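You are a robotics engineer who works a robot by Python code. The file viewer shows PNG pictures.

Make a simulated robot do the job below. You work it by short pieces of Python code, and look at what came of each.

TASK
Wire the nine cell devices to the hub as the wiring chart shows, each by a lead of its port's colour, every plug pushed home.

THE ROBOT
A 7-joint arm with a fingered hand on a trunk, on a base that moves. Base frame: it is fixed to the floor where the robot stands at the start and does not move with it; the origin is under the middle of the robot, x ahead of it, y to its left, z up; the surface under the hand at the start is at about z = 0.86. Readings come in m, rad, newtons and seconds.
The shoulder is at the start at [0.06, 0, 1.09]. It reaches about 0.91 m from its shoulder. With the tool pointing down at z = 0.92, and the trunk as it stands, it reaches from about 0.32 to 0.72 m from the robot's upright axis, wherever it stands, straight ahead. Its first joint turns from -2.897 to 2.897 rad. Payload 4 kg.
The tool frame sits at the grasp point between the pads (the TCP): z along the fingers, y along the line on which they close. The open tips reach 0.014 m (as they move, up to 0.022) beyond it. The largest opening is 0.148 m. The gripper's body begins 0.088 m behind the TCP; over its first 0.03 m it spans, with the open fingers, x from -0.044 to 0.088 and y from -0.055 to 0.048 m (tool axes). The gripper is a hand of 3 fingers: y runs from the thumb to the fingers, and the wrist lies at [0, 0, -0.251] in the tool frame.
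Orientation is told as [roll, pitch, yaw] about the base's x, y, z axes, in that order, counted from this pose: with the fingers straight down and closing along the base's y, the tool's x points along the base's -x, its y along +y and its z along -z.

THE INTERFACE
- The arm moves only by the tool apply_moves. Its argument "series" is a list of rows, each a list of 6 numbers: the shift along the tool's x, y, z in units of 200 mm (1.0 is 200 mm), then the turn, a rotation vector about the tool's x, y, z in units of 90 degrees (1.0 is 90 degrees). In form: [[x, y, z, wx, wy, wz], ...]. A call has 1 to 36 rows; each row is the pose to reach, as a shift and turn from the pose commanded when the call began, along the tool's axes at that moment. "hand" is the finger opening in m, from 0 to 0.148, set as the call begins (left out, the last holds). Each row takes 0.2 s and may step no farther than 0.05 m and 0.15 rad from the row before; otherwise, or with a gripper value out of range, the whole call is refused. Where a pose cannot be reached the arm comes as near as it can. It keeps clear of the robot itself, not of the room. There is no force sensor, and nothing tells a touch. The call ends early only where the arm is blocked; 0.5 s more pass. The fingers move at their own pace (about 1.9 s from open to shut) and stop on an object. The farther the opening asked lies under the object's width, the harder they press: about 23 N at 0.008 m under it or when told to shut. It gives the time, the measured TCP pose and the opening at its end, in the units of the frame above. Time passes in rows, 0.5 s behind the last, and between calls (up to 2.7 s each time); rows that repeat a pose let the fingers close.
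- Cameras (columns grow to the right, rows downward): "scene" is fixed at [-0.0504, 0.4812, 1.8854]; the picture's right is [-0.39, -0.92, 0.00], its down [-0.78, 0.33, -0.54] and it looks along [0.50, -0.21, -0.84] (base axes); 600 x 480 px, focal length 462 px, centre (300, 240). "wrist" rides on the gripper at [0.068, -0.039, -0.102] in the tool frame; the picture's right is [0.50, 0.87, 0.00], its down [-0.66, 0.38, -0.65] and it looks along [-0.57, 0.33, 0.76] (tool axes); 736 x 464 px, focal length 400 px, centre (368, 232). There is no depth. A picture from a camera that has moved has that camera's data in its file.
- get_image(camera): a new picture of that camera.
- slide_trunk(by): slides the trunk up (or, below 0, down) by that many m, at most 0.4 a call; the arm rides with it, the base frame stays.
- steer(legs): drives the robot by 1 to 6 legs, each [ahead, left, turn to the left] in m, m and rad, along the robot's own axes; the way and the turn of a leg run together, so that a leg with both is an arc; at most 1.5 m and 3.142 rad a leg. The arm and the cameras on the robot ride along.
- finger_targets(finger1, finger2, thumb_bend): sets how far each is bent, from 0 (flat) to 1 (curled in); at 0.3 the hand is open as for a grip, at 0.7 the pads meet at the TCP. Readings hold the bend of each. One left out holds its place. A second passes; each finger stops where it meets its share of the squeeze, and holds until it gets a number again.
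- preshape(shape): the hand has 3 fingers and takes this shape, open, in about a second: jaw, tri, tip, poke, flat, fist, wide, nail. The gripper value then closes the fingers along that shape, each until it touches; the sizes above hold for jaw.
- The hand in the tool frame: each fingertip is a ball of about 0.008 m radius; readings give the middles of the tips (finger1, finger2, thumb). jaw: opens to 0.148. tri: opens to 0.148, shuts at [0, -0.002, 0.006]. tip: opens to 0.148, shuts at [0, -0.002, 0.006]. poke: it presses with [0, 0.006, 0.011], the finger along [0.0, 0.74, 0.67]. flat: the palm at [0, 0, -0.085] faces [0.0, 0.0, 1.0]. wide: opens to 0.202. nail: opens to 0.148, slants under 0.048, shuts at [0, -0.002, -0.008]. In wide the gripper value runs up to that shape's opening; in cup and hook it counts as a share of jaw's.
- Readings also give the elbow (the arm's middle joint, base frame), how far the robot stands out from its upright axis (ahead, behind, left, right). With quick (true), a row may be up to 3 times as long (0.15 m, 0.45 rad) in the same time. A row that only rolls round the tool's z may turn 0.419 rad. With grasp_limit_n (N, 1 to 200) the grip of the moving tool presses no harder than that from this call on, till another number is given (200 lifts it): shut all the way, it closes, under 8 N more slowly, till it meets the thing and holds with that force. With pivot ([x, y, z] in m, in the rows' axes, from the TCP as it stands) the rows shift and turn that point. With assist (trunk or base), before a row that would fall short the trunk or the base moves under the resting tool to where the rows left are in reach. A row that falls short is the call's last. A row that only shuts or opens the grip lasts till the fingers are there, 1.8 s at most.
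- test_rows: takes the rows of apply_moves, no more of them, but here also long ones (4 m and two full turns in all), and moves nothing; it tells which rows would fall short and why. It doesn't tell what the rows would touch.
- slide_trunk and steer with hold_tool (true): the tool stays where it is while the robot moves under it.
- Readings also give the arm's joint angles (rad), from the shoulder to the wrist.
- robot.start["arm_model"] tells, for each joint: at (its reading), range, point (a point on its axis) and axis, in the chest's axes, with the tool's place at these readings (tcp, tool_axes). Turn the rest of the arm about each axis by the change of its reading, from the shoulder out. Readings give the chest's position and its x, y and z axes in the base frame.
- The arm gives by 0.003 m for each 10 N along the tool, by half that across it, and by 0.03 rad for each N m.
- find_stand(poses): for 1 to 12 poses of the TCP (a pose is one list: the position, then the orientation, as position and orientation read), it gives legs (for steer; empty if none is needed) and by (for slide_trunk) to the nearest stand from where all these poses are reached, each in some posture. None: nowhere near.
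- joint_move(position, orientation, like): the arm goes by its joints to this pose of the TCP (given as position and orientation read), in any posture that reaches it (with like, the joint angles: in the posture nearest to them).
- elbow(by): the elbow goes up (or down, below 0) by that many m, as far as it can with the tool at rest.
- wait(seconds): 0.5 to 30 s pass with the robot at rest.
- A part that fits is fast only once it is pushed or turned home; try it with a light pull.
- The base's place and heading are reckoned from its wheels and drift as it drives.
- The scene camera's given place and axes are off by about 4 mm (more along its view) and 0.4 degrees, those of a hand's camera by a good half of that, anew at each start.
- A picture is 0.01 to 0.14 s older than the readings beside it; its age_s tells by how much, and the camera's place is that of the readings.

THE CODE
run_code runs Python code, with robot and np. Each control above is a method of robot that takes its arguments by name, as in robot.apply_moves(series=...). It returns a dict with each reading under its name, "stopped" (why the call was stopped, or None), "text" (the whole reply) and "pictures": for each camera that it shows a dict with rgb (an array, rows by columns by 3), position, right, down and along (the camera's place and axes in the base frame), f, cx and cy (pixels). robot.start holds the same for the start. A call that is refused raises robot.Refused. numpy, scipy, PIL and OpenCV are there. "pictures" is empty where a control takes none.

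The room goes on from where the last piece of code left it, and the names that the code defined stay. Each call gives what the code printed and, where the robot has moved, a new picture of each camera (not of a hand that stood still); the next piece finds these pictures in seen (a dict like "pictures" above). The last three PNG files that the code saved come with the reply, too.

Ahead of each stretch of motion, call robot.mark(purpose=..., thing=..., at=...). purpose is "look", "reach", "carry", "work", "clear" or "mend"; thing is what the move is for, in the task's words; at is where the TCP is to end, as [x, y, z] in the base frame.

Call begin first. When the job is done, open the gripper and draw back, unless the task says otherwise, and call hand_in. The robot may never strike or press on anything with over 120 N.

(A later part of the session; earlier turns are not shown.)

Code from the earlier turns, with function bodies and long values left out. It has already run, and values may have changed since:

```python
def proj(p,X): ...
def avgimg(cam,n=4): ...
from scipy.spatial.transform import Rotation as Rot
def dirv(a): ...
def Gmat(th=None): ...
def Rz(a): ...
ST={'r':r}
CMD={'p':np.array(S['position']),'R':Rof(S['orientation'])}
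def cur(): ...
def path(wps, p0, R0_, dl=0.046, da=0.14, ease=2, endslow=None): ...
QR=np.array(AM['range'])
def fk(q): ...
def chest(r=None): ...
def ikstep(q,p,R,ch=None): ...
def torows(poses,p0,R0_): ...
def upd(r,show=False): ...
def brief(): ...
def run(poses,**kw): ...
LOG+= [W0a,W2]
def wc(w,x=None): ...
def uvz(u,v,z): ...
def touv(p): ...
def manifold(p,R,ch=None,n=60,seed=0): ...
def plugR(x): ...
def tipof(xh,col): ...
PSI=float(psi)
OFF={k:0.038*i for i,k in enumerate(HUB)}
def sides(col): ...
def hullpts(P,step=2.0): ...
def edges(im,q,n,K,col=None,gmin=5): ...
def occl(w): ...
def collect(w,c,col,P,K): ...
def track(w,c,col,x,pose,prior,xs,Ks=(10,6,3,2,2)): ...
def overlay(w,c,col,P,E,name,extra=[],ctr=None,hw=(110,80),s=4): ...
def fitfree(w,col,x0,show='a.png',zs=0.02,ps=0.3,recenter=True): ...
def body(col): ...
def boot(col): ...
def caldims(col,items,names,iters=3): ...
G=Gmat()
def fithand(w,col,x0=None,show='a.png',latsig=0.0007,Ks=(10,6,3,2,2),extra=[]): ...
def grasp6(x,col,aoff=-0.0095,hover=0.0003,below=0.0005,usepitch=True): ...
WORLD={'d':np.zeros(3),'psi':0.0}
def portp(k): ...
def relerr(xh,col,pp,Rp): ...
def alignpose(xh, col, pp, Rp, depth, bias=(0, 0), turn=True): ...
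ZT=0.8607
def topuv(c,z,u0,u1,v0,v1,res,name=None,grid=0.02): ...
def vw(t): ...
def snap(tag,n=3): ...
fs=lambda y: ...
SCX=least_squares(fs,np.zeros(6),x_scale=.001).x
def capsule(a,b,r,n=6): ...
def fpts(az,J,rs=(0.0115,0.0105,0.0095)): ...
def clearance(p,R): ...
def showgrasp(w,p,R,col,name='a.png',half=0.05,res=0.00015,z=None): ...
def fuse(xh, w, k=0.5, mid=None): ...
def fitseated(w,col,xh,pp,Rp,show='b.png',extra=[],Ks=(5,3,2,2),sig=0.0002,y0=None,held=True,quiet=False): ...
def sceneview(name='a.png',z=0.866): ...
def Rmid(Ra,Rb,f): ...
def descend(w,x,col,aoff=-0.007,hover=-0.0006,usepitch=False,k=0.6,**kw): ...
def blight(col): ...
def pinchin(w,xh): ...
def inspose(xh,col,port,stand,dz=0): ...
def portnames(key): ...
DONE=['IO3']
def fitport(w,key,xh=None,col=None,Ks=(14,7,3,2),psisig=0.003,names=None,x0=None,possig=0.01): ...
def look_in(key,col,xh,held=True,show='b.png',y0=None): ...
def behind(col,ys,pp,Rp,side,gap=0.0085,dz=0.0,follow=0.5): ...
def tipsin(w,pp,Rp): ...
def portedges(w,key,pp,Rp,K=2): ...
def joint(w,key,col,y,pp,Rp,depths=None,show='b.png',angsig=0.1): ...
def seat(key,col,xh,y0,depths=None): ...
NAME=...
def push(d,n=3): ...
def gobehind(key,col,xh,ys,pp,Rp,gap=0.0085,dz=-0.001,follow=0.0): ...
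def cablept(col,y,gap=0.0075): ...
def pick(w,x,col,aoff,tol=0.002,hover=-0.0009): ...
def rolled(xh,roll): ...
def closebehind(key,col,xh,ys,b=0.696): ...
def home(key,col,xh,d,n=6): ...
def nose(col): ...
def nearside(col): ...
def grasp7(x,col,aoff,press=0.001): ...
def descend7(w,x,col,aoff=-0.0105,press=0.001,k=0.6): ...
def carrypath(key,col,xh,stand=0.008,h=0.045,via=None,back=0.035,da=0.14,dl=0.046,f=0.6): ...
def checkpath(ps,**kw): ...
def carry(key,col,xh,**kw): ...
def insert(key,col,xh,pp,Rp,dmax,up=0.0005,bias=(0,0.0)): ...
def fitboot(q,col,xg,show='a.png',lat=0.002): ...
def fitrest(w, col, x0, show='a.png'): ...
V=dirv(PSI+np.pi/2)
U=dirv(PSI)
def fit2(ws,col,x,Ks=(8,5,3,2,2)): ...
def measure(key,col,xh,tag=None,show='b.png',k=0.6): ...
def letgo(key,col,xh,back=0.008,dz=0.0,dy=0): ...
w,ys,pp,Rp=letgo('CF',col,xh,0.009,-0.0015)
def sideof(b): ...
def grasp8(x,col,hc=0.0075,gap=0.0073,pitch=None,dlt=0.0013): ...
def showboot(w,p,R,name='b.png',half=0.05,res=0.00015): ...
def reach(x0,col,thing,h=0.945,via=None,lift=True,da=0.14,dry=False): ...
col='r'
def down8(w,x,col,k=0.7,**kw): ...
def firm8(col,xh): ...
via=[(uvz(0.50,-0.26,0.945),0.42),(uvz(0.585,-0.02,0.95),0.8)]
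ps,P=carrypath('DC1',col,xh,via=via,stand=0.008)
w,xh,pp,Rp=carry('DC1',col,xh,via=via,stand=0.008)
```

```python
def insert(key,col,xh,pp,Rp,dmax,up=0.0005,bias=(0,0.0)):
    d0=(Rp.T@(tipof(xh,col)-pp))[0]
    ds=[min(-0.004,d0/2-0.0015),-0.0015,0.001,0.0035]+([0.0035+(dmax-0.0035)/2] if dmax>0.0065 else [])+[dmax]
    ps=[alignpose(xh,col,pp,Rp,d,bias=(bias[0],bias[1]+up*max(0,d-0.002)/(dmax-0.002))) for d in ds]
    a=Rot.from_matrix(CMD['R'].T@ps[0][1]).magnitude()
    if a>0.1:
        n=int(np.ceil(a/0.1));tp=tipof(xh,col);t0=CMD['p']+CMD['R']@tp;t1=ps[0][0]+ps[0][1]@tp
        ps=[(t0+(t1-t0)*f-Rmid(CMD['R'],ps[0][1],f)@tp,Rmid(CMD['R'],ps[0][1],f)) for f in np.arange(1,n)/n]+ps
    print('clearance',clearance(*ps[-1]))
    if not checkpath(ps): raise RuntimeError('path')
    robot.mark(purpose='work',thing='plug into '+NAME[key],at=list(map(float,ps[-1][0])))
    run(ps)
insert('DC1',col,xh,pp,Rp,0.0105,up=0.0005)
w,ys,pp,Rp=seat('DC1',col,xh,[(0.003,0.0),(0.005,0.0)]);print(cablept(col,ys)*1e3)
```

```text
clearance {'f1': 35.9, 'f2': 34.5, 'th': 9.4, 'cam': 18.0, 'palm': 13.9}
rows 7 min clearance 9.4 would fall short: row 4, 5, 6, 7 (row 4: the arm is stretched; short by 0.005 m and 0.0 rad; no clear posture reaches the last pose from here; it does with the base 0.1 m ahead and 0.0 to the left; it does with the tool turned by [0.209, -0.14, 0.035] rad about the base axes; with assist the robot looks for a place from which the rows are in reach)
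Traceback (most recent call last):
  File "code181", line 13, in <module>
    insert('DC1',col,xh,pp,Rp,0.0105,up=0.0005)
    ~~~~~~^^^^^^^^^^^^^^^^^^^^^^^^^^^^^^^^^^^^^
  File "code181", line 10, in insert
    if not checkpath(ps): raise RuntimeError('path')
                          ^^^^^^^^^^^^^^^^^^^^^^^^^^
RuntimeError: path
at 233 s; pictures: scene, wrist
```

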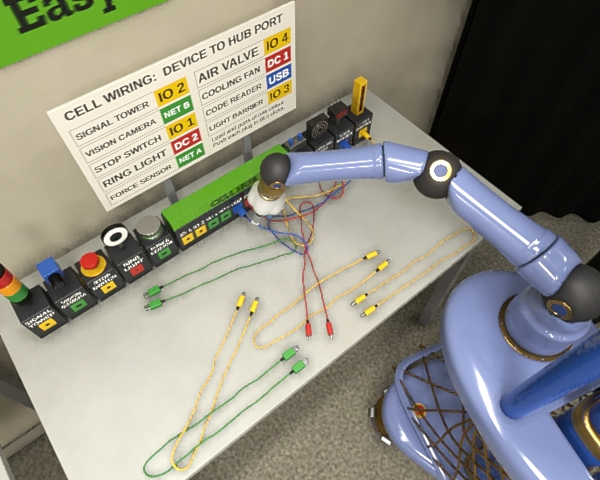

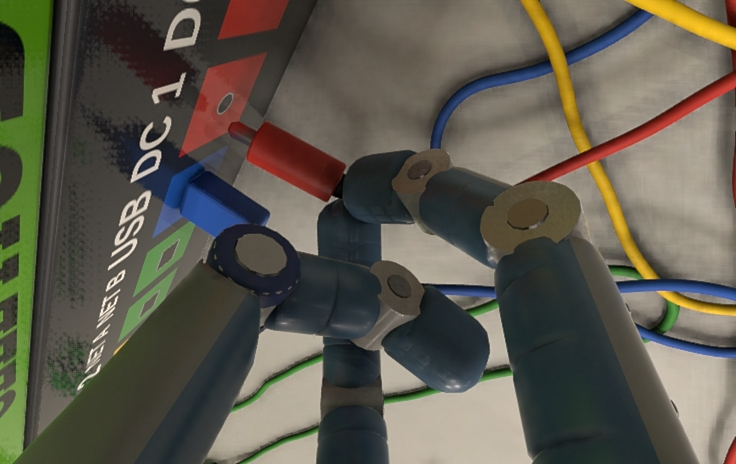

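```python
def rollRp(Rp,ro,pit=0): return Rp@Rot.from_euler('YX',[-pit,ro]).as_matrix()
def insrows(col,xh,pp,Rp,ds,ro=0,pit=0,ups=None):
    Rq=rollRp(Rp,ro,pit);Rr=Rq@plugR(xh).T;tp=tipof(xh,col);ps=[]
    for i,d in enumerate(ds):
        t=pp+Rp@np.array([d,0,0 if ups is None else ups[i]])-Rr@tp;ps.append((CMD['p']+CMD['R']@t,CMD['R']@Rr))
    a=Rot.from_matrix(Rr).magnitude();n=int(np.ceil(a/0.12));t0=CMD['p']+CMD['R']@tp;t1=ps[0][0]+ps[0][1]@tp
    return [(t0+(t1-t0)*f-Rmid(CMD['R'],ps[0][1],f)@tp,Rmid(CMD['R'],ps[0][1],f)) for f in np.arange(1,n)/n]+ps
for ro in(0,8,14,20):
    for pit in(0,3,5):
        ps=insrows(col,xh,pp,Rp,[-0.004,0.003,0.018],np.radians(ro),np.radians(pit))
        q=np.array(ST['r']['joint angles'])
        for p_,R_ in ps:q,e=ikstep(q,p_,R_)
        print(ro,pit,q.round(2),min(clearance(*ps[-1]).values()),robot.test_rows(series=torows(ps,CMD['p'],CMD['R']))['text'][:80].split('\n')[0])
```

```text
0 0 [-0.66  1.49  1.17  0.17 -1.27  1.51 -2.58] 1.9 would fall short: row 3, 4 (row 3: the arm is stretched; short by 0.007 m and 0.
0 3 [-0.66  1.45  1.11  0.14 -1.24  1.43 -2.57] 5.0 would fall short: row 4 (row 4: the arm is stretched; short by 0.009 m and 0.0 r
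0 5 [-0.54  1.39  1.1   0.42 -1.25  1.35 -2.42] 6.8 every row is in reach
8 0 [-0.56  1.44  1.19  0.22 -1.16  1.4  -2.58] 1.8 would fall short: row 4 (row 4: the arm is stretched; short by 0.006 m and 0.0 r
8 3 [-0.42  1.37  1.17  0.57 -1.19  1.28 -2.41] 4.9 every row is in reach
8 5 [-0.37  1.35  1.16  0.69 -1.21  1.22 -2.34] 6.7 every row is in reach
14 0 [-0.39  1.39  1.24  0.52 -1.12  1.29 -2.48] -2.5 every row is in reach
14 3 [-0.31  1.36  1.22  0.71 -1.16  1.19 -2.38] 1.8 every row is in reach
14 5 [-0.27  1.34  1.21  0.8  -1.18  1.14 -2.33] 4.3 every row is in reach
20 0 [-0.28  1.39  1.29  0.67 -1.09  1.2  -2.45] -4.0 every row is in reach
20 3 [-0.22  1.37  1.27  0.81 -1.13  1.11 -2.38] -0.6 every row is in reach
20 5 [-0.19  1.36  1.26  0.89 -1.16  1.06 -2.34] 1.5 every row is in reach
at 233 s; pictures: scene, wrist
```

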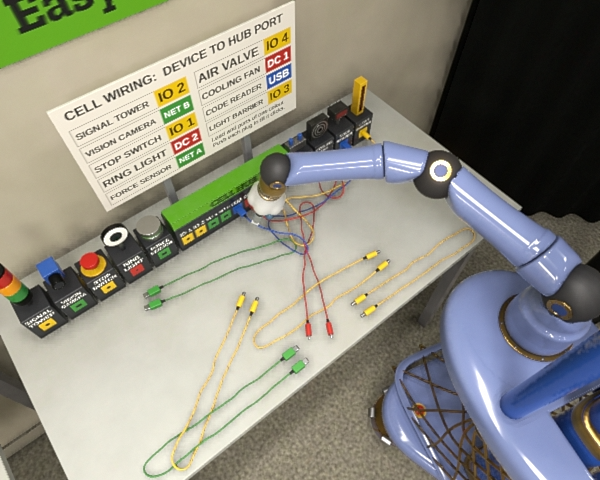

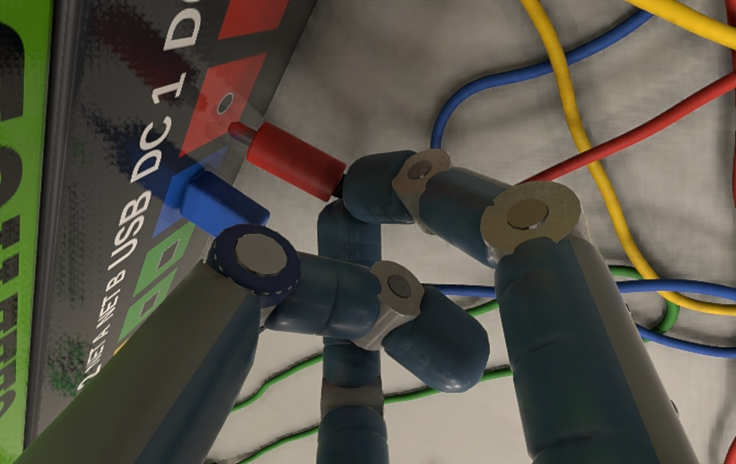

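```python
ps=insrows(col,xh,pp,Rp,[-0.004,-0.0015,0.001,0.0035,0.007,0.0105],np.radians(8),np.radians(5),[0,0,0,0.0005,0.002,0.0035])
if checkpath(ps):
    robot.mark(purpose='work',thing='red plug into hub port DC 1',at=list(map(float,ps[-1][0])))
    run(ps)
    w,ys,pp,Rp=seat('DC1',col,xh,[(0.003,0.0),(0.005,0.0),(0.003,0.1)]);print(cablept(col,ys)*1e3)
```

```text
rows 7 min clearance 14.2 every row is in reach
t 234.8 p [0.6477 0.3047 0.9057] err mm [-2.3  0.3 -1.9] rot [-0.001  0.005 -0.001] q [-0.35  1.32  1.16  0.75 -1.2   1.22 -2.31] chest [0.0378, -0.1426, 1.0909] bend [0.71, 0.71, 1.0] tips [[0.0068, 0.0033, 0.0021], [-0.006, 0.0032, 0.0019], [0.0005, 0.0266, -0.0427]]
port DC1 shift uvz mm [-0.6 -0.2 -0.1] rot [-0.0002  0.      0.0009] {'DC2': (64, 1.0), 'DC1': (96, 0.9)}
seated: depth mm 3.4 of 8.8 off [-0.1 -0.1] ypr [-1.4  4.9  0. ] pinch in plug [-22.4  -0.8   7.5] [(112, 1.0), (23, 0.91), 0]
joint: depth 3.41 off [-0.11 -0.09] ypr [-1.6  4.8  0. ] port shift [-0.  -0.1 -0. ] cost 18.5 [111, 23, 0] {'DC2': 95, 'DC1': 131}
tips [[-42.3, -6.2, 3.0], [-41.9, 6.5, 4.7]]
[-40.3295   1.0288  -3.4579]
at 235 s; pictures: scene, wrist, b.png
```

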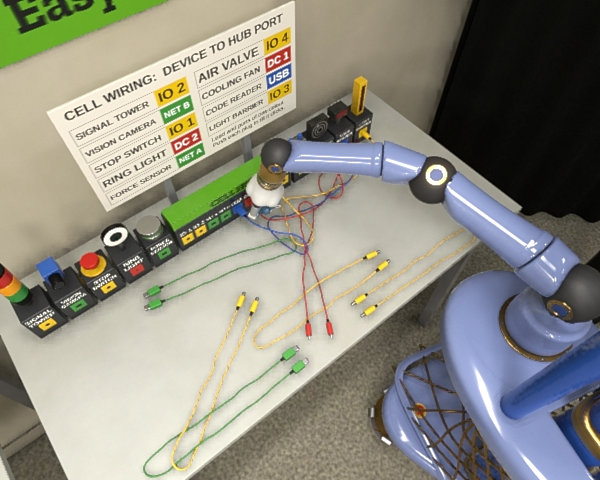

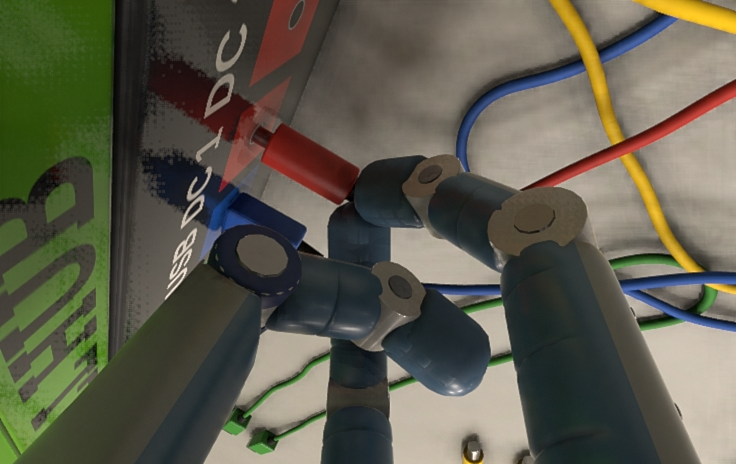

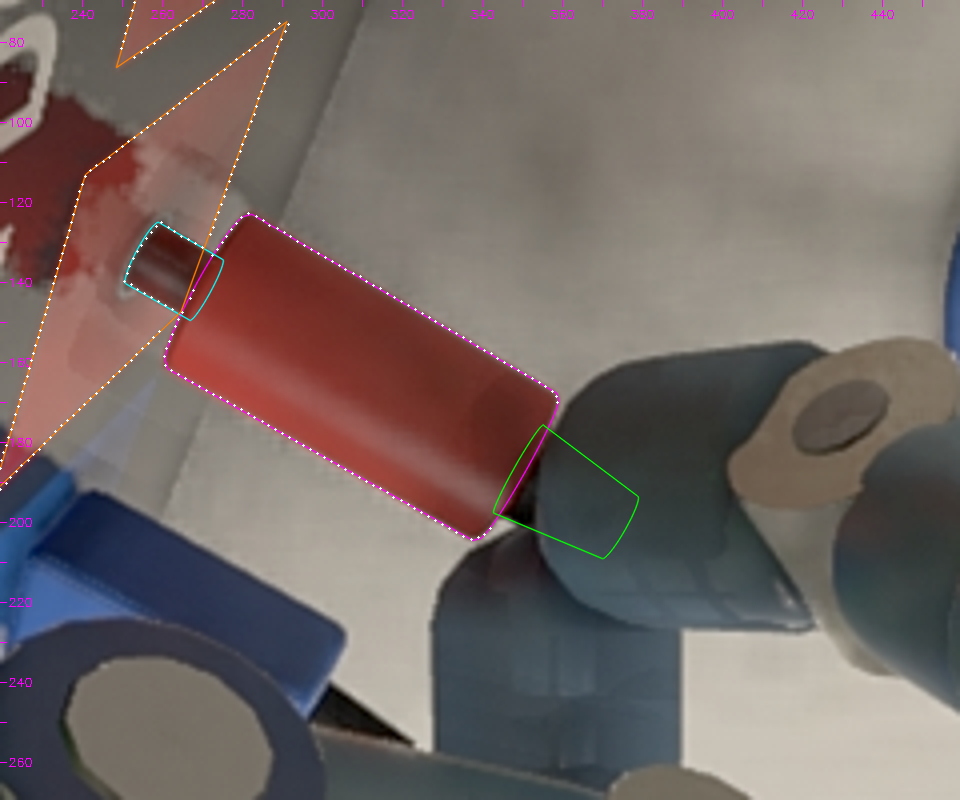

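```python
w,ys,pp,Rp=home('DC1',col,xh,[0.009,-0.0007,0.0038],4)
```

```text
t 235.9 p [0.6558 0.3067 0.9115] err mm [-3.1  0.6  0.1] rot [-0.002  0.005  0.002] q [-0.39  1.34  1.16  0.65 -1.19  1.25 -2.37] chest [0.0377, -0.1425, 1.0909] bend [0.71, 0.71, 1.0] tips [[0.0069, 0.005, 0.0025], [-0.0061, 0.0052, 0.0029], [0.0, 0.0285, -0.0399]]
port DC1 shift uvz mm [ 0.1 -1.2 -0.5] rot [-0.      0.      0.0006] {'DC2': (32, 0.53), 'DC1': (49, 0.55)}
seated: depth mm 4.8 of 8.8 off [0. 0.] ypr [-0.8 -5.1 -0. ] pinch in plug [-20.4  -0.    5. ] [(67, 0.4), (7, 0.43), 0]
joint: depth 6.15 off [0.08 0.06] ypr [-1.   0.3 -0. ] port shift [-0.3  0.5  1.2] cost 74.3 [87, 0, 0] {'DC2': 46, 'DC1': 59}
tips [[-37.5, -6.4, 6.6], [-37.2, 6.6, 7.7]]
cable [-37.7   0.8  -0.1]
at 236 s; pictures: scene, wrist, b.png
```

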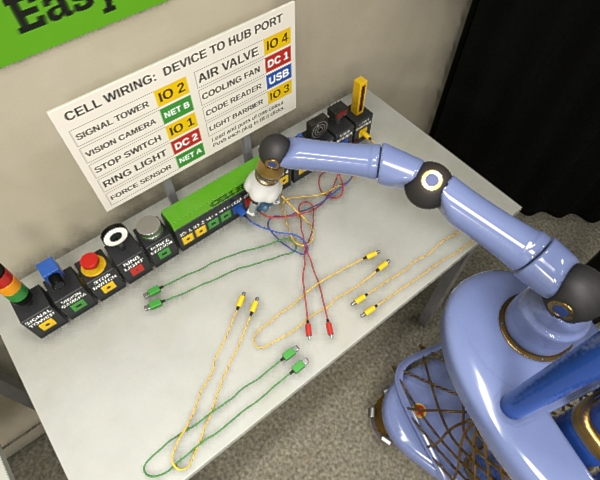

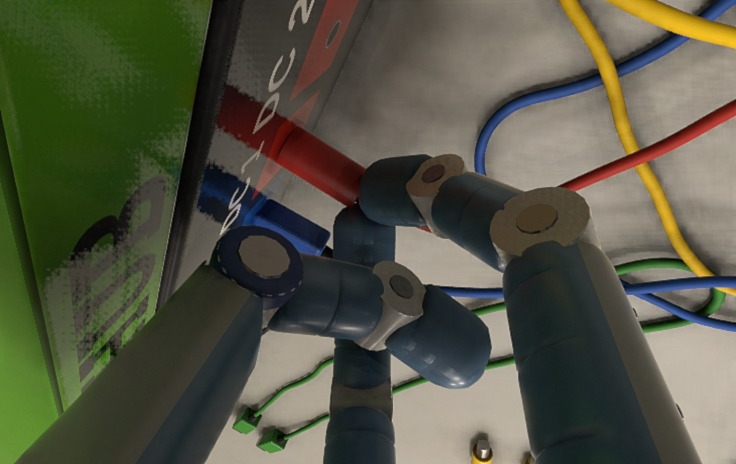

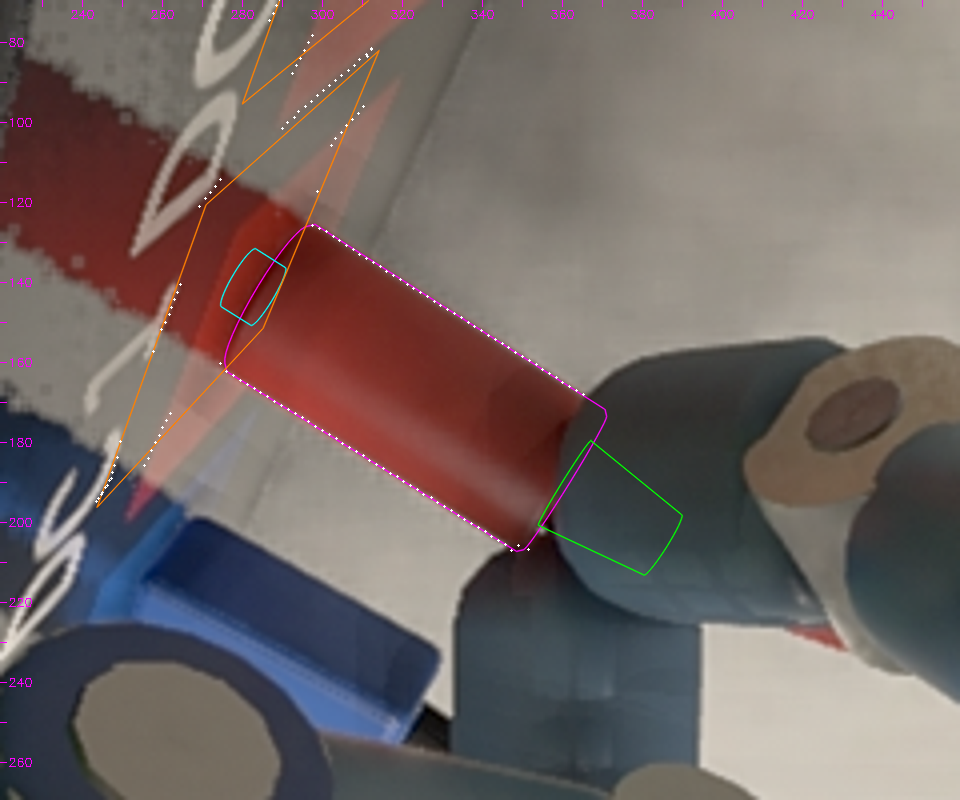

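```python
def seat(key,col,xh,y0,depths=None,w=None):
    w=w or snap(key+'in');nm=portnames(key);best=None
    import io,contextlib
    for du in(0,-0.003,0.003):
        f=io.StringIO()
        with contextlib.redirect_stdout(f):
            x0=np.r_[dirv(PSI)*du,0,0,0];pp,Rp,sq_,xx=fitport(w,key,None,col,Ks=(7,4,3,2),names=nm,possig=0.002,x0=x0)
        st=eval(f.getvalue()[f.getvalue().index('{'):]);sc=sum(n*fr**3 for n,fr in st.values())
        if best is None or sc>best[0]+3: best=(sc,pp,Rp,f.getvalue().strip())
    _,pp,Rp,txt=best;print(txt)
    x,y=fitseated(w,col,xh,pp,Rp,held=False,show=None,y0=y0)
    z=joint(w,key,col,y,pp,Rp,depths);pp=pp+z[6:9];print('tips',tipsin(w,pp,Rp).tolist());return w,z[:6],pp,Rp
w,ys,pp,Rp=seat('DC1',col,xh,[(0.0088,0.0)])
```

```text
port DC1 shift uvz mm [-2.6  0.   0.5] rot [-0.0001  0.0001  0.0009] {'DC2': (61, 1.0), 'DC1': (76, 0.93)}
seated: depth mm 8.9 of 8.8 off [-0.1 -0.1] ypr [ 0.6 -0.9  0. ] pinch in plug [-21.4  -0.1   6.9] [(87, 1.0), 0, 0]
joint: depth 8.98 off [-0.09 -0.07] ypr [ 0.5 -1.3  0. ] port shift [ 0.   0.  -0.1] cost 15.4 [87, 0, 0] {'DC2': 92, 'DC1': 110}
tips [[-35.1, -7.1, 7.0], [-34.8, 5.9, 8.1]]
at 236 s; pictures: b.png
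```

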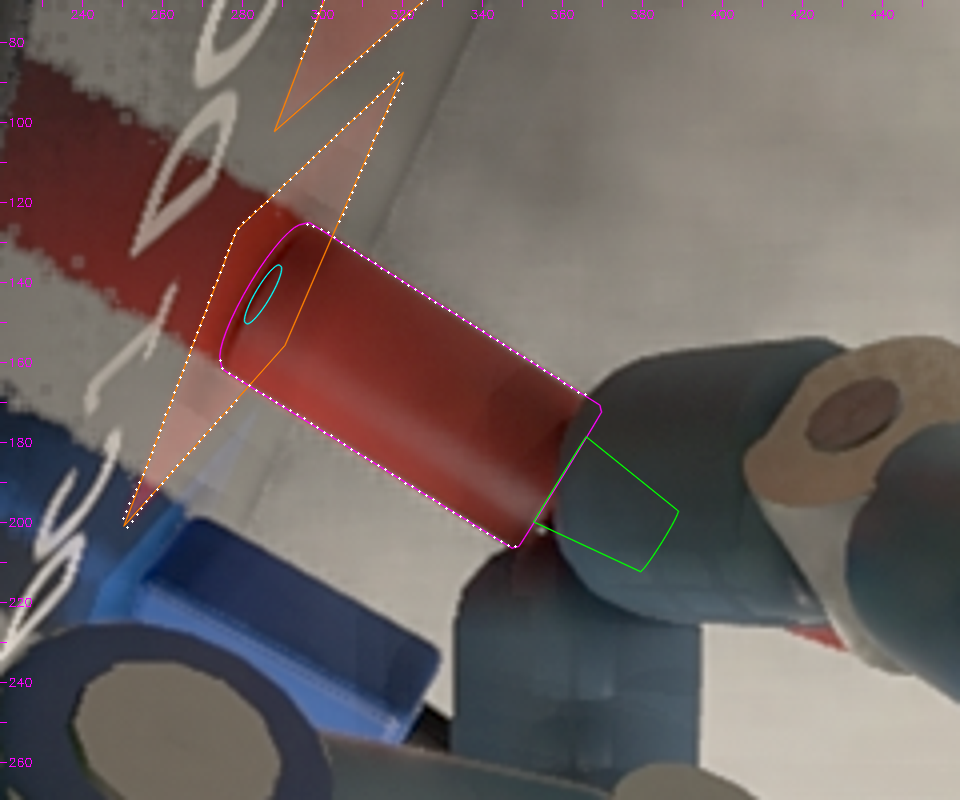

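```python
w,ys,pp,Rp=letgo('DC1',col,xh,0.007,0.0)
sc=sceneview('c.png')
```

```text
t 236.6 p [0.6529 0.3053 0.9104] err mm [ 0.8  1.1 -1. ] rot [-0.001 -0.     0.   ] q [-0.36  1.32  1.15  0.73 -1.2   1.22 -2.32] chest [0.0394, -0.143, 1.0892] bend [0.72, 0.72, 1.0] tips [[0.0074, 0.0008, 0.0027], [-0.0076, 0.0011, 0.0021], [0.0, 0.0285, -0.0399]]
t 237.8 p [0.6533 0.305  0.9109] err mm [ 1.2  0.8 -0.5] rot [-0.001 -0.    -0.002] q [-0.36  1.32  1.15  0.73 -1.2   1.22 -2.32] chest [0.0393, -0.1432, 1.0892] bend [0.65, 0.65, 1.0] tips [[0.0152, 0.0089, 0.0054], [-0.0144, 0.0078, 0.0063], [0.0001, 0.0274, -0.0414]]
port DC1 shift uvz mm [-1.1  0.2 -0.3] rot [-0.0001  0.      0.0008] {'DC2': (72, 1.0), 'DC1': (78, 0.94)}
seated: depth mm 8.7 of 8.8 off [-0.1 -0.1] ypr [ 1.6 -0.4  0. ] pinch in plug [-27.1  -0.1   2.2] [(95, 0.99), 0, (36, 0.75)]
joint: depth 8.72 off [-0.12 -0.09] ypr [ 1.7 -1.1  0. ] port shift [ 0.1  0.1 -0.2] cost 19.9 [95, 0, 36] {'DC2': 107, 'DC1': 112}
tips [[-42.2, -16.1, 1.2], [-39.8, 13.3, 4.1]]
at 238 s; pictures: scene, wrist, b.png, c.png
```

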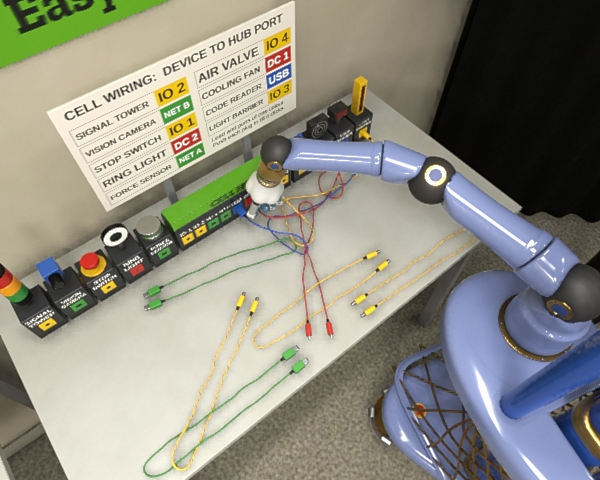

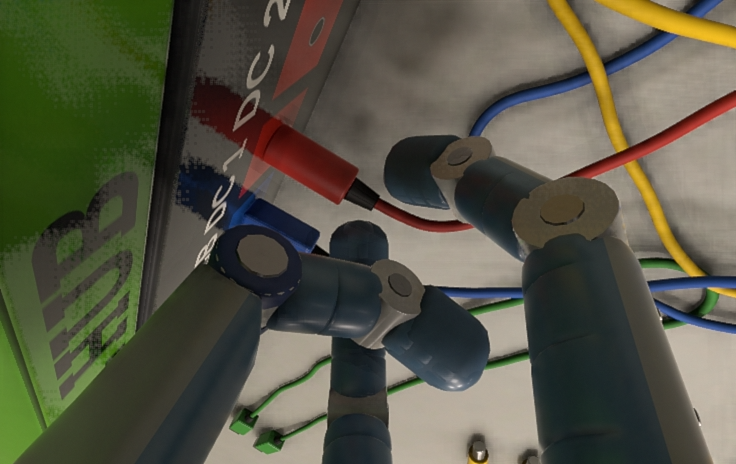

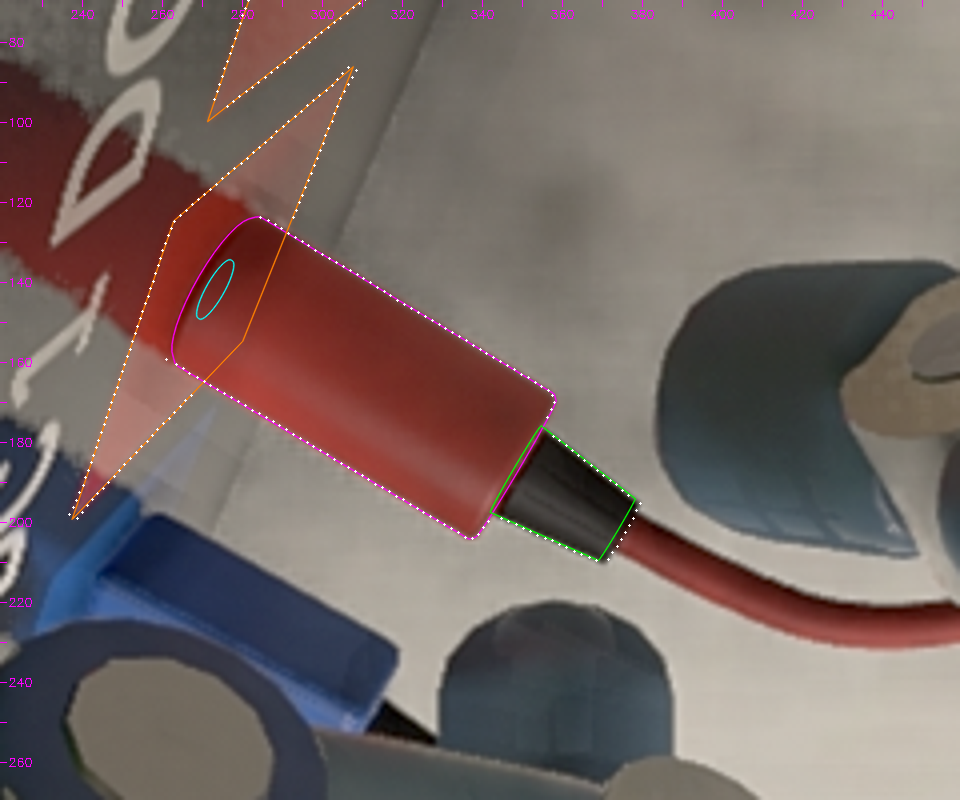

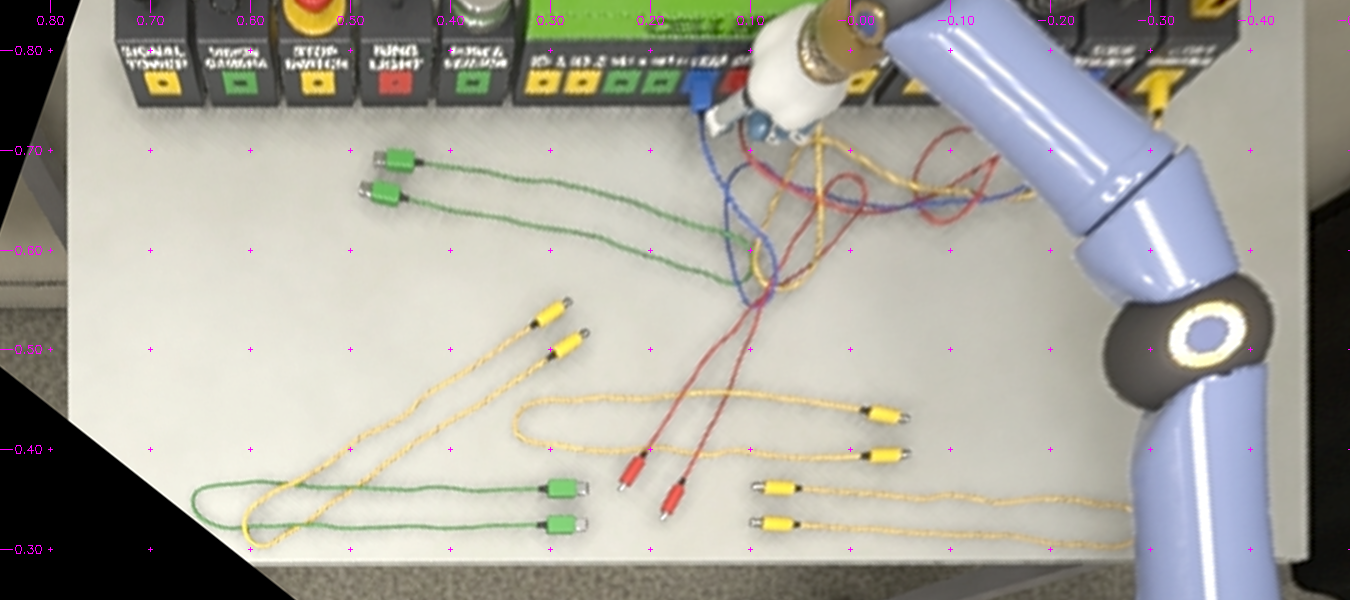

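```python
DONE.append('DC1')
def views(u,v,n=3):
    out=[]
    for i,q_ in enumerate(LOG):
        c=wc(q_);P=uvz(u,v,ZT+0.003);d=(P-c['position'])@c['along']
        if d<0.05: continue
        px=proj(c,P[None])[0]
        if 30<px[0]<706 and 30<px[1]<440 and not (px[1]>150 and 150<px[0]<660): out.append((round(d,3),i,q_['tag'],px.round()))
    return sorted(out,key=lambda t:t[0])[:n]
for uv in[(0.42,0.16),(0.55,0.09),(0.35,0.56),(0.6,0.1)]: print(uv,views(*uv,n=6))
p=wc(avgimg('scene',16),SCX);topuv(p,0.864,0.28,0.72,-0.08,0.36,0.0004,'a.png',0.05);topuv(p,0.864,0.27,0.5,0.4,0.7,0.0004,'b.png',0.05);
```

```text
(0.42, 0.16) [(np.float64(0.406), 0, 'start', array([663.,  77.])), (np.float64(0.406), 1, 'start2', array([663.,  77.]))]
(0.55, 0.09) []
(0.35, 0.56) []
(0.6, 0.1) [(np.float64(0.147), 127, 'DC1in', array([663., 254.])), (np.float64(0.151), 130, 'DC1in', array([667., 257.])), (np.float64(0.153), 128, 'DC1in', array([671., 254.])), (np.float64(0.153), 129, 'DC1in', array([671., 254.]))]
at 238 s; pictures: a.png, b.png
```

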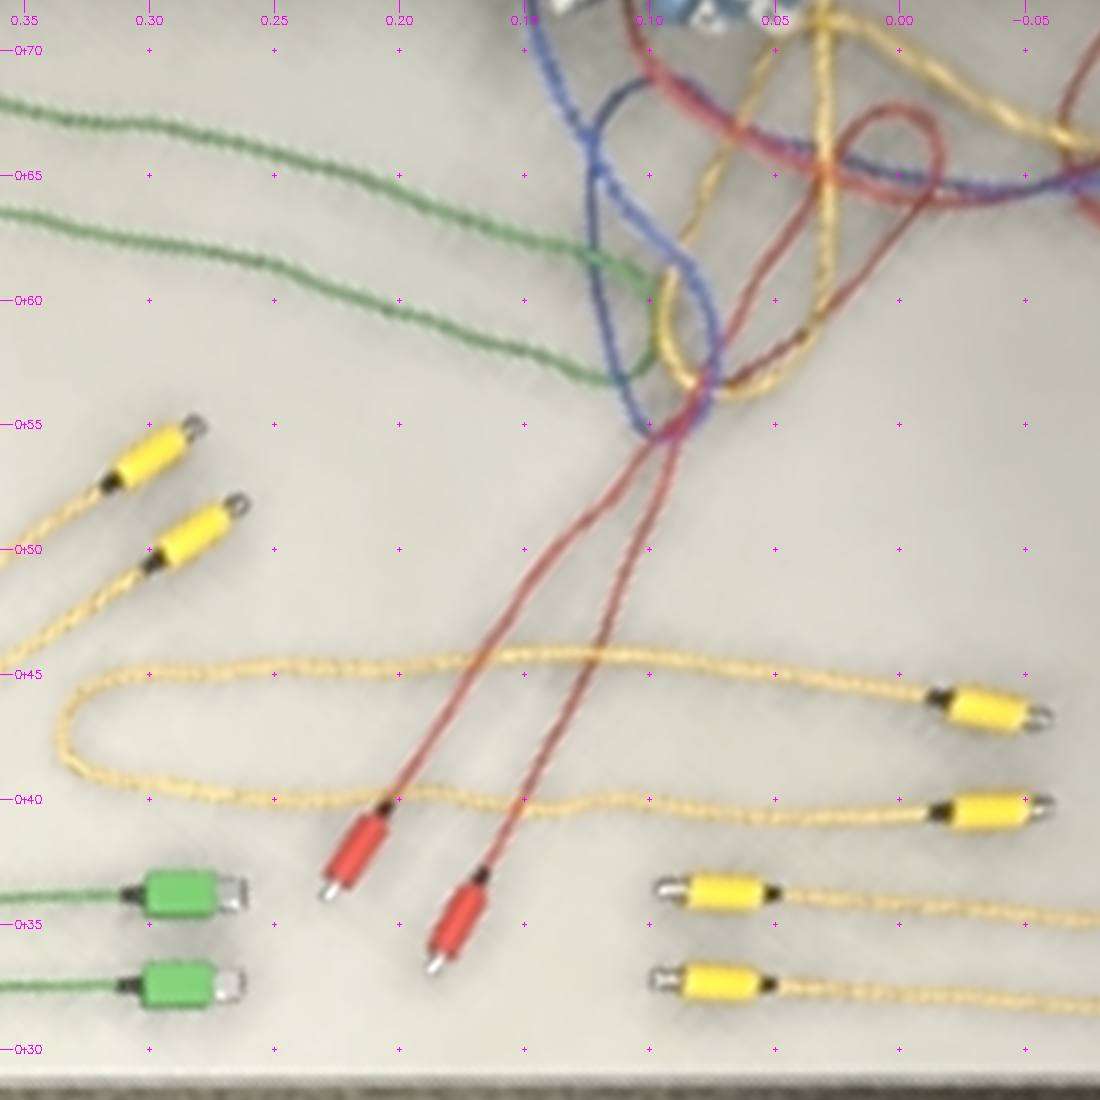

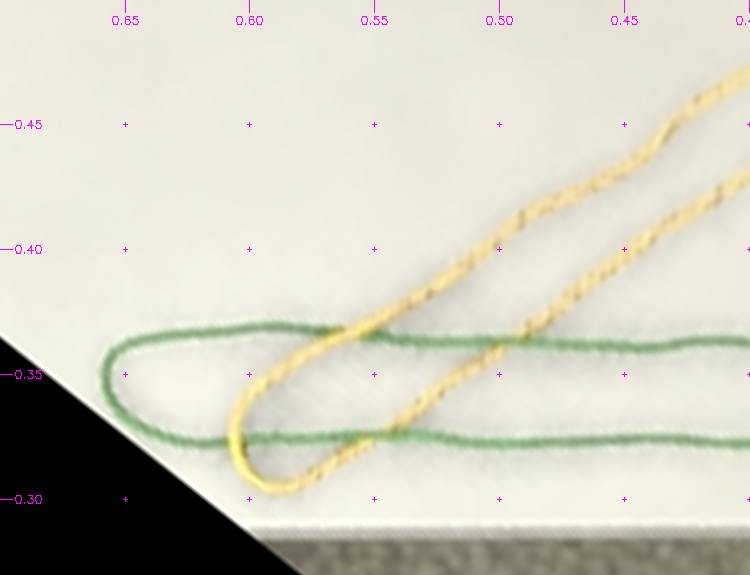

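```python
PL={'YC1':(0.362,0.072,91),'YC2':(0.326,0.072,91),'YB1':(0.435,-0.035,-98),'YB2':(0.395,-0.035,-88),'RB1':(0.380,0.217,147),'RB2':(0.352,0.175,150),
    'YD1':(0.537,0.300,-52),'YD2':(0.505,0.283,-52),'GA1':(0.690,0.449,85),'GA2':(0.657,0.465,80),'GB1':(0.362,0.288,-90),'GB2':(0.325,0.288,-90)}
def plx(n):
    u,v,g=PL[n];return np.r_[uvz(u,v,ZT+0.0068),PSI+np.radians(g),0,0]
xh_nom=np.r_[G@np.array([0.023,0,-0.001]),0,np.radians(11),0]
def chat(v): return (uvz(0.0,v,1.09),np.eye(3))
def inrange(q): return ((q>QR[:,0]+0.05)&(q<QR[:,1]-0.05)).all()
def trip(n,key,v,q0):
    ch=chat(v);p,R=grasp8(plx(n),'y');q=np.array(q0,float);Q=[]
    P,Rr=inspose(xh_nom,'y',portp(key),-0.018)
    # from the socket back to the pick, so the posture at the socket is the given one
    q,e=ikstep(q,P,Rr,ch);q,e=ikstep(q,P,Rr,ch);Q.append(q);em=e
    for p_,R_ in path([((p+P)/2+[0,0,0.05],Rmid(Rr,R,0.5)),(p,R)],P,Rr,ease=0):
        q,e=ikstep(q,p_,R_,ch);Q.append(q);em=max(em,e)
    Q=np.array(Q);return Q,em
qU=np.array([0.25,1.15,1.1,1.3,-1.3,1.0,-2.4]);qF=qU.copy();qF[4]+=np.pi;qF[5]*=-1;qF[6]+=np.pi
for n,key,v in[('YC1','AV',0.15),('YC2','IO4',0.15),('RB1','DC2',0.2),('RB1','RL',0.25),('RB2','DC2',0.25),('RB2','RL',0.45),('YB1','SS',0.3),('YB2','IO1',0.3),('YB1','SS',0.45),('YB2','IO1',0.45),('YD1','ST',0.45),('YD2','IO2',0.45),('GA1','FS',0.45),('GA2','NA',0.45),('GA1','FS',0.25),('GA2','NA',0.25),('GB1','VC',0.45),('GB2','NB',0.45)]:
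    for nm,q0 in(('U',qU),('F',qF)):
        q0=q0.copy();q0[0]-=(OFF[key]+0.009-v)*1.35
        Q,em=trip(n,key,v,q0)
        print(n,key,v,nm,'ok ' if all(inrange(q) for q in Q) and em<1e-3 else 'OUT','sock',Q[0].round(2),'pick',Q[-1].round(2),'q5',Q[:,4].min().round(2),Q[:,4].max().round(2),'|q6|min',abs(Q[:,5]).min().round(2))
```

```text
YC1 AV 0.15 U OUT sock [ 0.54  1.3   1.25  1.04 -1.23  1.11 -2.96] pick [ 1.34  1.4   1.55  2.25 -1.14  1.24 -4.16] q5 -1.23 -1.08 |q6|min 1.09
YC1 AV 0.15 F ok  sock [ 0.54  1.3   1.25  1.05  1.91 -1.11  0.18] pick [ 1.34  1.4   1.55  2.25  2.   -1.24 -1.02] q5 1.91 2.06 |q6|min 1.09
YC2 IO4 0.15 U OUT sock [ 0.48  1.24  1.2   1.17 -1.23  1.07 -2.78] pick [ 1.44  1.37  1.55  2.36 -1.13  1.21 -4.17] q5 -1.23 -1.07 |q6|min 1.03
YC2 IO4 0.15 F ok  sock [ 0.48  1.24  1.2   1.17  1.92 -1.06  0.36] pick [ 1.44  1.37  1.55  2.36  2.01 -1.21 -1.03] q5 1.92 2.08 |q6|min 1.03
RB1 DC2 0.2 U OUT sock [ 0.45  1.22  1.18  1.2  -1.23  1.05 -2.72] pick [ 0.78  1.46  1.55  2.02 -1.11  1.52 -4.76] q5 -1.23 -1.02 |q6|min 1.05
RB1 DC2 0.2 F ok  sock [ 0.45  1.22  1.18  1.2   1.91 -1.05  0.42] pick [ 0.78  1.46  1.55  2.02  2.03 -1.52 -1.62] q5 1.91 2.12 |q6|min 1.05
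RB1 RL 0.25 U OUT sock [-0.23  1.23  1.05  0.96 -1.24  1.15 -2.29] pick [ 0.89  1.45  1.55  1.99 -1.11  1.56 -4.89] q5 -1.24 -1.02 |q6|min 1.01
RB1 RL 0.25 F ok  sock [-0.23  1.23  1.05  0.96  1.9  -1.15  0.86] pick [ 0.89  1.45  1.55  1.99  2.03 -1.56 -1.74] q5 1.9 2.12 |q6|min 1.01
RB2 DC2 0.25 U OUT sock [ 0.51  1.26  1.21  1.13 -1.23  1.08 -2.84] pick [ 1.02  1.47  1.57  2.05 -1.13  1.62 -4.99] q5 -1.23 -1.02 |q6|min 1.08
RB2 DC2 0.25 F ok  sock [ 0.51  1.26  1.21  1.13  1.91 -1.08  0.3 ] pick [ 1.02  1.47  1.57  2.05  2.01 -1.62 -1.85] q5 1.91 2.12 |q6|min 1.08
RB2 RL 0.45 U OUT sock [ 0.24  1.17  1.13  1.25 -1.25  1.04 -2.48] pick [ 1.23  1.46  1.53  1.66 -1.23  1.8  -5.57] q5 -1.25 -1.0 |q6|min 1.01
RB2 RL 0.45 F ok  sock [ 0.24  1.17  1.13  1.25  1.9  -1.04  0.66] pick [ 1.23  1.46  1.53  1.67  1.91 -1.8  -2.43] q5 1.9 2.14 |q6|min 1.01
YB1 SS 0.3 U ok  sock [-0.3   1.26  1.05  0.88 -1.24  1.17 -2.29] pick [ 0.78  0.74  0.72  1.89 -1.14  0.91 -1.07] q5 -1.24 -1.11 |q6|min 0.91
YB1 SS 0.3 F ok  sock [-0.3   1.26  1.05  0.88  1.9  -1.17  0.85] pick [ 0.78  0.74  0.72  1.89  2.   -0.91  2.07] q5 1.9 2.03 |q6|min 0.91
YB2 IO1 0.3 U ok  sock [ 0.23  1.17  1.13  1.25 -1.25  1.04 -2.47] pick [ 0.98  0.68  0.83  2.09 -1.29  0.81 -1.13] q5 -1.29 -1.19 |q6|min 0.81
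YB2 IO1 0.3 F ok  sock [ 0.23  1.17  1.13  1.25  1.89 -1.04  0.67] pick [ 0.98  0.68  0.83  2.09  1.85 -0.81  2.01] q5 1.85 1.95 |q6|min 0.81
YB1 SS 0.45 U ok  sock [ 0.09  1.17  1.1   1.2  -1.25  1.07 -2.37] pick [ 0.95  0.95  0.75  1.49 -1.16  0.99 -1.46] q5 -1.25 -1.16 |q6|min 0.97
YB1 SS 0.45 F ok  sock [ 0.09  1.17  1.1   1.2   1.89 -1.07  0.77] pick [ 0.95  0.95  0.75  1.49  1.98 -0.99  1.68] q5 1.89 1.98 |q6|min 0.97
YB2 IO1 0.45 U ok  sock [ 0.47  1.23  1.19  1.18 -1.23  1.06 -2.77] pick [ 1.15  0.91  0.86  1.69 -1.28  0.9  -1.56] q5 -1.28 -1.22 |q6|min 0.9
YB2 IO1 0.45 F ok  sock [ 0.47  1.23  1.19  1.18  1.92 -1.06  0.37] pick [ 1.15  0.91  0.86  1.69  1.86 -0.9   1.58] q5 1.86 1.92 |q6|min 0.9
YD1 ST 0.45 U ok  sock [-0.3   1.26  1.05  0.88 -1.24  1.17 -2.29] pick [ 0.55  0.75  0.88  2.01 -1.34  0.82 -1.31] q5 -1.34 -1.21 |q6|min 0.82
YD1 ST 0.45 F ok  sock [-0.3   1.26  1.05  0.88  1.9  -1.17  0.85] pick [ 0.55  0.75  0.88  2.01  1.8  -0.82  1.83] q5 1.8 1.94 |q6|min 0.82
YD2 IO2 0.45 U ok  sock [ 0.52  1.27  1.22  1.12 -1.23  1.09 -2.87] pick [ 0.72  0.77  1.01  2.12 -1.44  0.86 -1.27] q5 -1.44 -1.23 |q6|min 0.86
YD2 IO2 0.45 F ok  sock [ 0.52  1.27  1.22  1.12  1.91 -1.09  0.27] pick [ 0.72  0.77  1.01  2.12  1.7  -0.86  1.87] q5 1.7 1.91 |q6|min 0.86
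GA1 FS 0.45 U OUT sock [ 0.38  1.19  1.16  1.24 -1.23  1.04 -2.62] pick [ 0.3   1.48  1.45  0.86 -1.08  1.41 -4.37] q5 -1.23 -1.07 |q6|min 1.04
GA1 FS 0.45 F ok  sock [ 0.38  1.19  1.16  1.24  1.91 -1.04  0.52] pick [ 0.3   1.48  1.45  0.87  2.06 -1.41 -1.23] q5 1.91 2.07 |q6|min 1.04
GA2 NA 0.45 U OUT sock [ 0.54  1.3   1.25  1.04 -1.23  1.12 -2.97] pick [ 0.45  1.46  1.47  1.2  -1.13  1.3  -4.11] q5 -1.23 -1.12 |q6|min 1.12
GA2 NA 0.45 F ok  sock [ 0.54  1.3   1.25  1.04  1.91 -1.12  0.17] pick [ 0.45  1.46  1.47  1.2   2.01 -1.3  -0.97] q5 1.91 2.03 |q6|min 1.12
GA1 FS 0.25 U OUT sock [-0.03  1.19  1.08  1.14 -1.25  1.09 -2.32] pick [-0.03  1.47  1.41  0.84 -1.1   1.3  -4.08] q5 -1.25 -1.1 |q6|min 1.09
GA1 FS 0.25 F ok  sock [-0.03  1.19  1.08  1.14  1.89 -1.09  0.82] pick [-0.03  1.47  1.41  0.84  2.05 -1.3  -0.94] q5 1.89 2.05 |q6|min 1.09
GA2 NA 0.25 U OUT sock [ 0.28  1.18  1.13  1.25 -1.24  1.04 -2.51] pick [ 0.08  1.42  1.4   1.15 -1.14  1.18 -3.81] q5 -1.24 -1.14 |q6|min 1.04
GA2 NA 0.25 F ok  sock [ 0.28  1.18  1.13  1.26  1.9  -1.04  0.63] pick [ 0.08  1.42  1.4   1.15  2.   -1.18 -0.67] q5 1.9 2.0 |q6|min 1.04
GB1 VC 0.45 U ok  sock [-0.09  1.2   1.07  1.09 -1.25  1.11 -2.3 ] pick [ 0.63  0.49  0.86  2.4  -1.2   0.8  -0.63] q5 -1.25 -1.1 |q6|min 0.8
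GB1 VC 0.45 F ok  sock [-0.09  1.2   1.07  1.09  1.89 -1.11  0.84] pick [ 0.63  0.49  0.86  2.4   1.94 -0.8   2.51] q5 1.89 2.04 |q6|min 0.8
GB2 NB 0.45 U OUT sock [ 0.56  1.34  1.29  0.93 -1.24  1.16 -3.08] pick [ 0.89  0.56  1.12  2.52 -1.33  0.9  -0.52] q5 -1.33 -1.24 |q6|min 0.9
GB2 NB 0.45 F OUT sock [ 0.56  1.34  1.29  0.93  1.9  -1.16  0.06] pick [ 0.89  0.56  1.12  2.52  1.81 -0.9   2.63] q5 1.81 1.9 |q6|min 0.9
at 238 s; pictures: none, as the robot has not moved
```

```python
cp,cR=chest();print(touv(cp))
Rstd=Rz(PSI+np.radians(20))@Rot.from_euler('Y',np.radians(9)).as_matrix()@Gmat().T
pret=uvz(0.47,-0.06,1.02)
q=np.array(ST['r']['joint angles'])
ps=path([(CMD['p']-0.015*U+[0,0,0.03],CMD['R']),(pret,Rstd)],CMD['p'],CMD['R'])
for p_,R_ in ps:q,e=ikstep(q,p_,R_)
print(q.round(2),checkpath(ps))
p,R=grasp8(plx('YC1'),'y');pre=p-0.016*dirv(plx('YC1')[3])+[0,0,0.075]
ch=(cp+0.27*V,cR)
Q,em=trip('YC1','AV',0.125,qF+[0.25,0,0,0,0,0,0]);qt,e=ikstep(Q[-1],pre,R,ch);print(qt.round(2),e)
for f in np.linspace(0,1,9):
    pp_,RR_,pts,_=fk(q+(qt-q)*f);print(touv(ch[0]+pp_).round(3),'elbow',touv(ch[0]+pts[3]).round(2),'wrist',touv(ch[0]+pts[5]).round(2))
M=manifold(pre,R,ch,n=80);M=M[M[:,5]<0];print(M[np.argsort(M[:,2])].round(2)[::2])
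```

```text
[ 0.0003 -0.1485  1.0892]
rows 10 min clearance 17.7 every row is in reach
[ 0.79  0.77  1.71  2.17 -1.09  0.97 -2.33] True
[ 1.34  1.3   1.74  2.23  2.19 -1.32 -0.99] 9.134953497210559e-05
[0.47 0.21 1.02] elbow [ 0.2  -0.08  1.33] wrist [0.39 0.18 1.25]
[0.443 0.282 1.041] elbow [ 0.2  -0.1   1.32] wrist [0.39 0.15 1.25]
[0.465 0.318 1.104] elbow [ 0.19 -0.12  1.3 ] wrist [0.4  0.12 1.24]
[0.525 0.292 1.162] elbow [ 0.18 -0.14  1.29] wrist [0.4  0.09 1.23]
[0.587 0.212 1.173] elbow [ 0.16 -0.16  1.27] wrist [0.4  0.06 1.22]
[0.61  0.114 1.126] elbow [ 0.14 -0.18  1.25] wrist [0.39 0.03 1.21]
[0.573 0.042 1.045] elbow [ 0.13 -0.2   1.23] wrist [0.38 0.   1.2 ]
[0.481 0.019 0.973] elbow [ 0.11 -0.21  1.21] wrist [ 0.38 -0.03  1.2 ]
[0.363 0.038 0.952] elbow [ 0.08 -0.22  1.19] wrist [ 0.36 -0.05  1.19]
[[-0.89  0.61 -1.34  2.23 -2.24 -1.27 -2.85  0.18  0.25  1.36]
 [-0.41  0.27 -0.69  2.23 -2.56 -1.   -2.52  0.15  0.14  1.41]
 [ 0.01  0.22 -0.22  2.23 -2.68 -0.94 -2.4   0.14  0.11  1.41]
 [ 0.08  0.22 -0.14  2.23 -2.7  -0.93 -2.38  0.14  0.1   1.41]
 [ 0.46  0.22  0.28  2.23 -2.8  -0.9  -2.28  0.13  0.08  1.41]
 [ 1.34  0.71  1.42  2.23  2.71 -0.93 -1.51  0.11 -0.09  1.34]
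 [ 1.3   1.46  1.82  2.23  2.1  -1.46 -0.9   0.15 -0.19  1.14]]
at 238 s; pictures: scene, wrist
```

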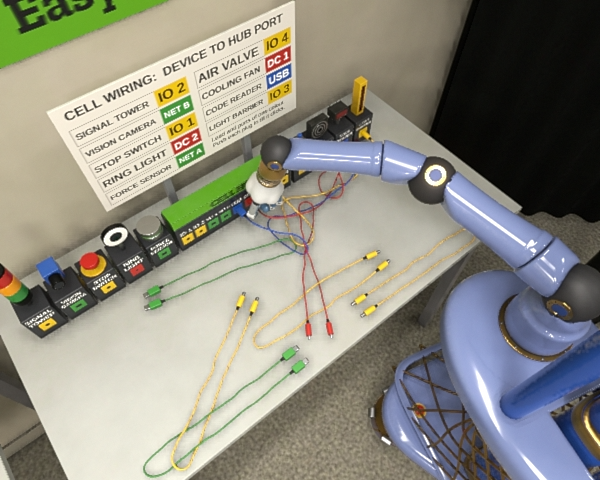

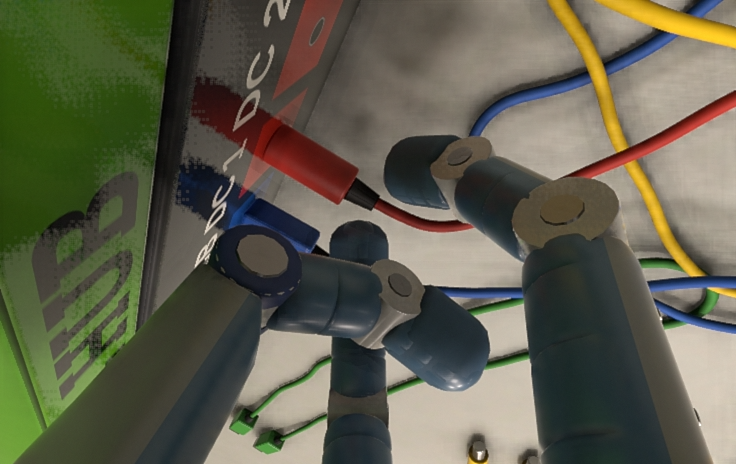

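```python
robot.mark(purpose='clear',thing='red plug in hub port DC 1',at=list(map(float,pret)))
run(ps)
robot.mark(purpose='reach',thing='first plug of the yellow lead for the air valve',at=list(map(float,p)))
def drive(dv,du=0,**kw):
    h=ST['r']['robot x, y, heading'][2];d=Rz(-h)@(dv*dirv(PSI+WORLD['psi']+np.pi/2)+du*dirv(PSI+WORLD['psi']))
    r=upd(robot.steer(legs=[[float(d[0]),float(d[1]),0]],**kw));CMD['p'],CMD['R']=cur();brief();print('base',r['robot x, y, heading'],touv(chest()[0]))
drive(0.27)
```

```text
t 240.3 p [0.4708 0.0685 1.0177] err mm [ 1.5  3.  -2.3] rot [ 0.002 -0.003 -0.002] q [ 0.77  0.83  1.72  2.17 -1.15  1.02 -2.29] chest [0.0393, -0.1432, 1.0897] bend [0.65, 0.65, 1.0] tips [[0.0155, 0.0081, 0.0064], [-0.0144, 0.0078, 0.0063], [-0.0005, 0.029, -0.038]]
t 243.1 p [0.3978 0.3286 1.0178] err mm [0. 0. 0.] rot [0. 0. 0.] q [ 0.77  0.83  1.72  2.16 -1.15  1.02 -2.29] chest [-0.0318, 0.1165, 1.0913] bend [0.65, 0.65, 1.0] tips [[0.0155, 0.0081, 0.0064], [-0.0144, 0.0078, 0.0063], [-0.0005, 0.029, -0.038]]
base [-0.0346, 0.1177, 0.001] [-0.0001  0.1208  1.0913]
at 243 s; pictures: scene, wrist
```

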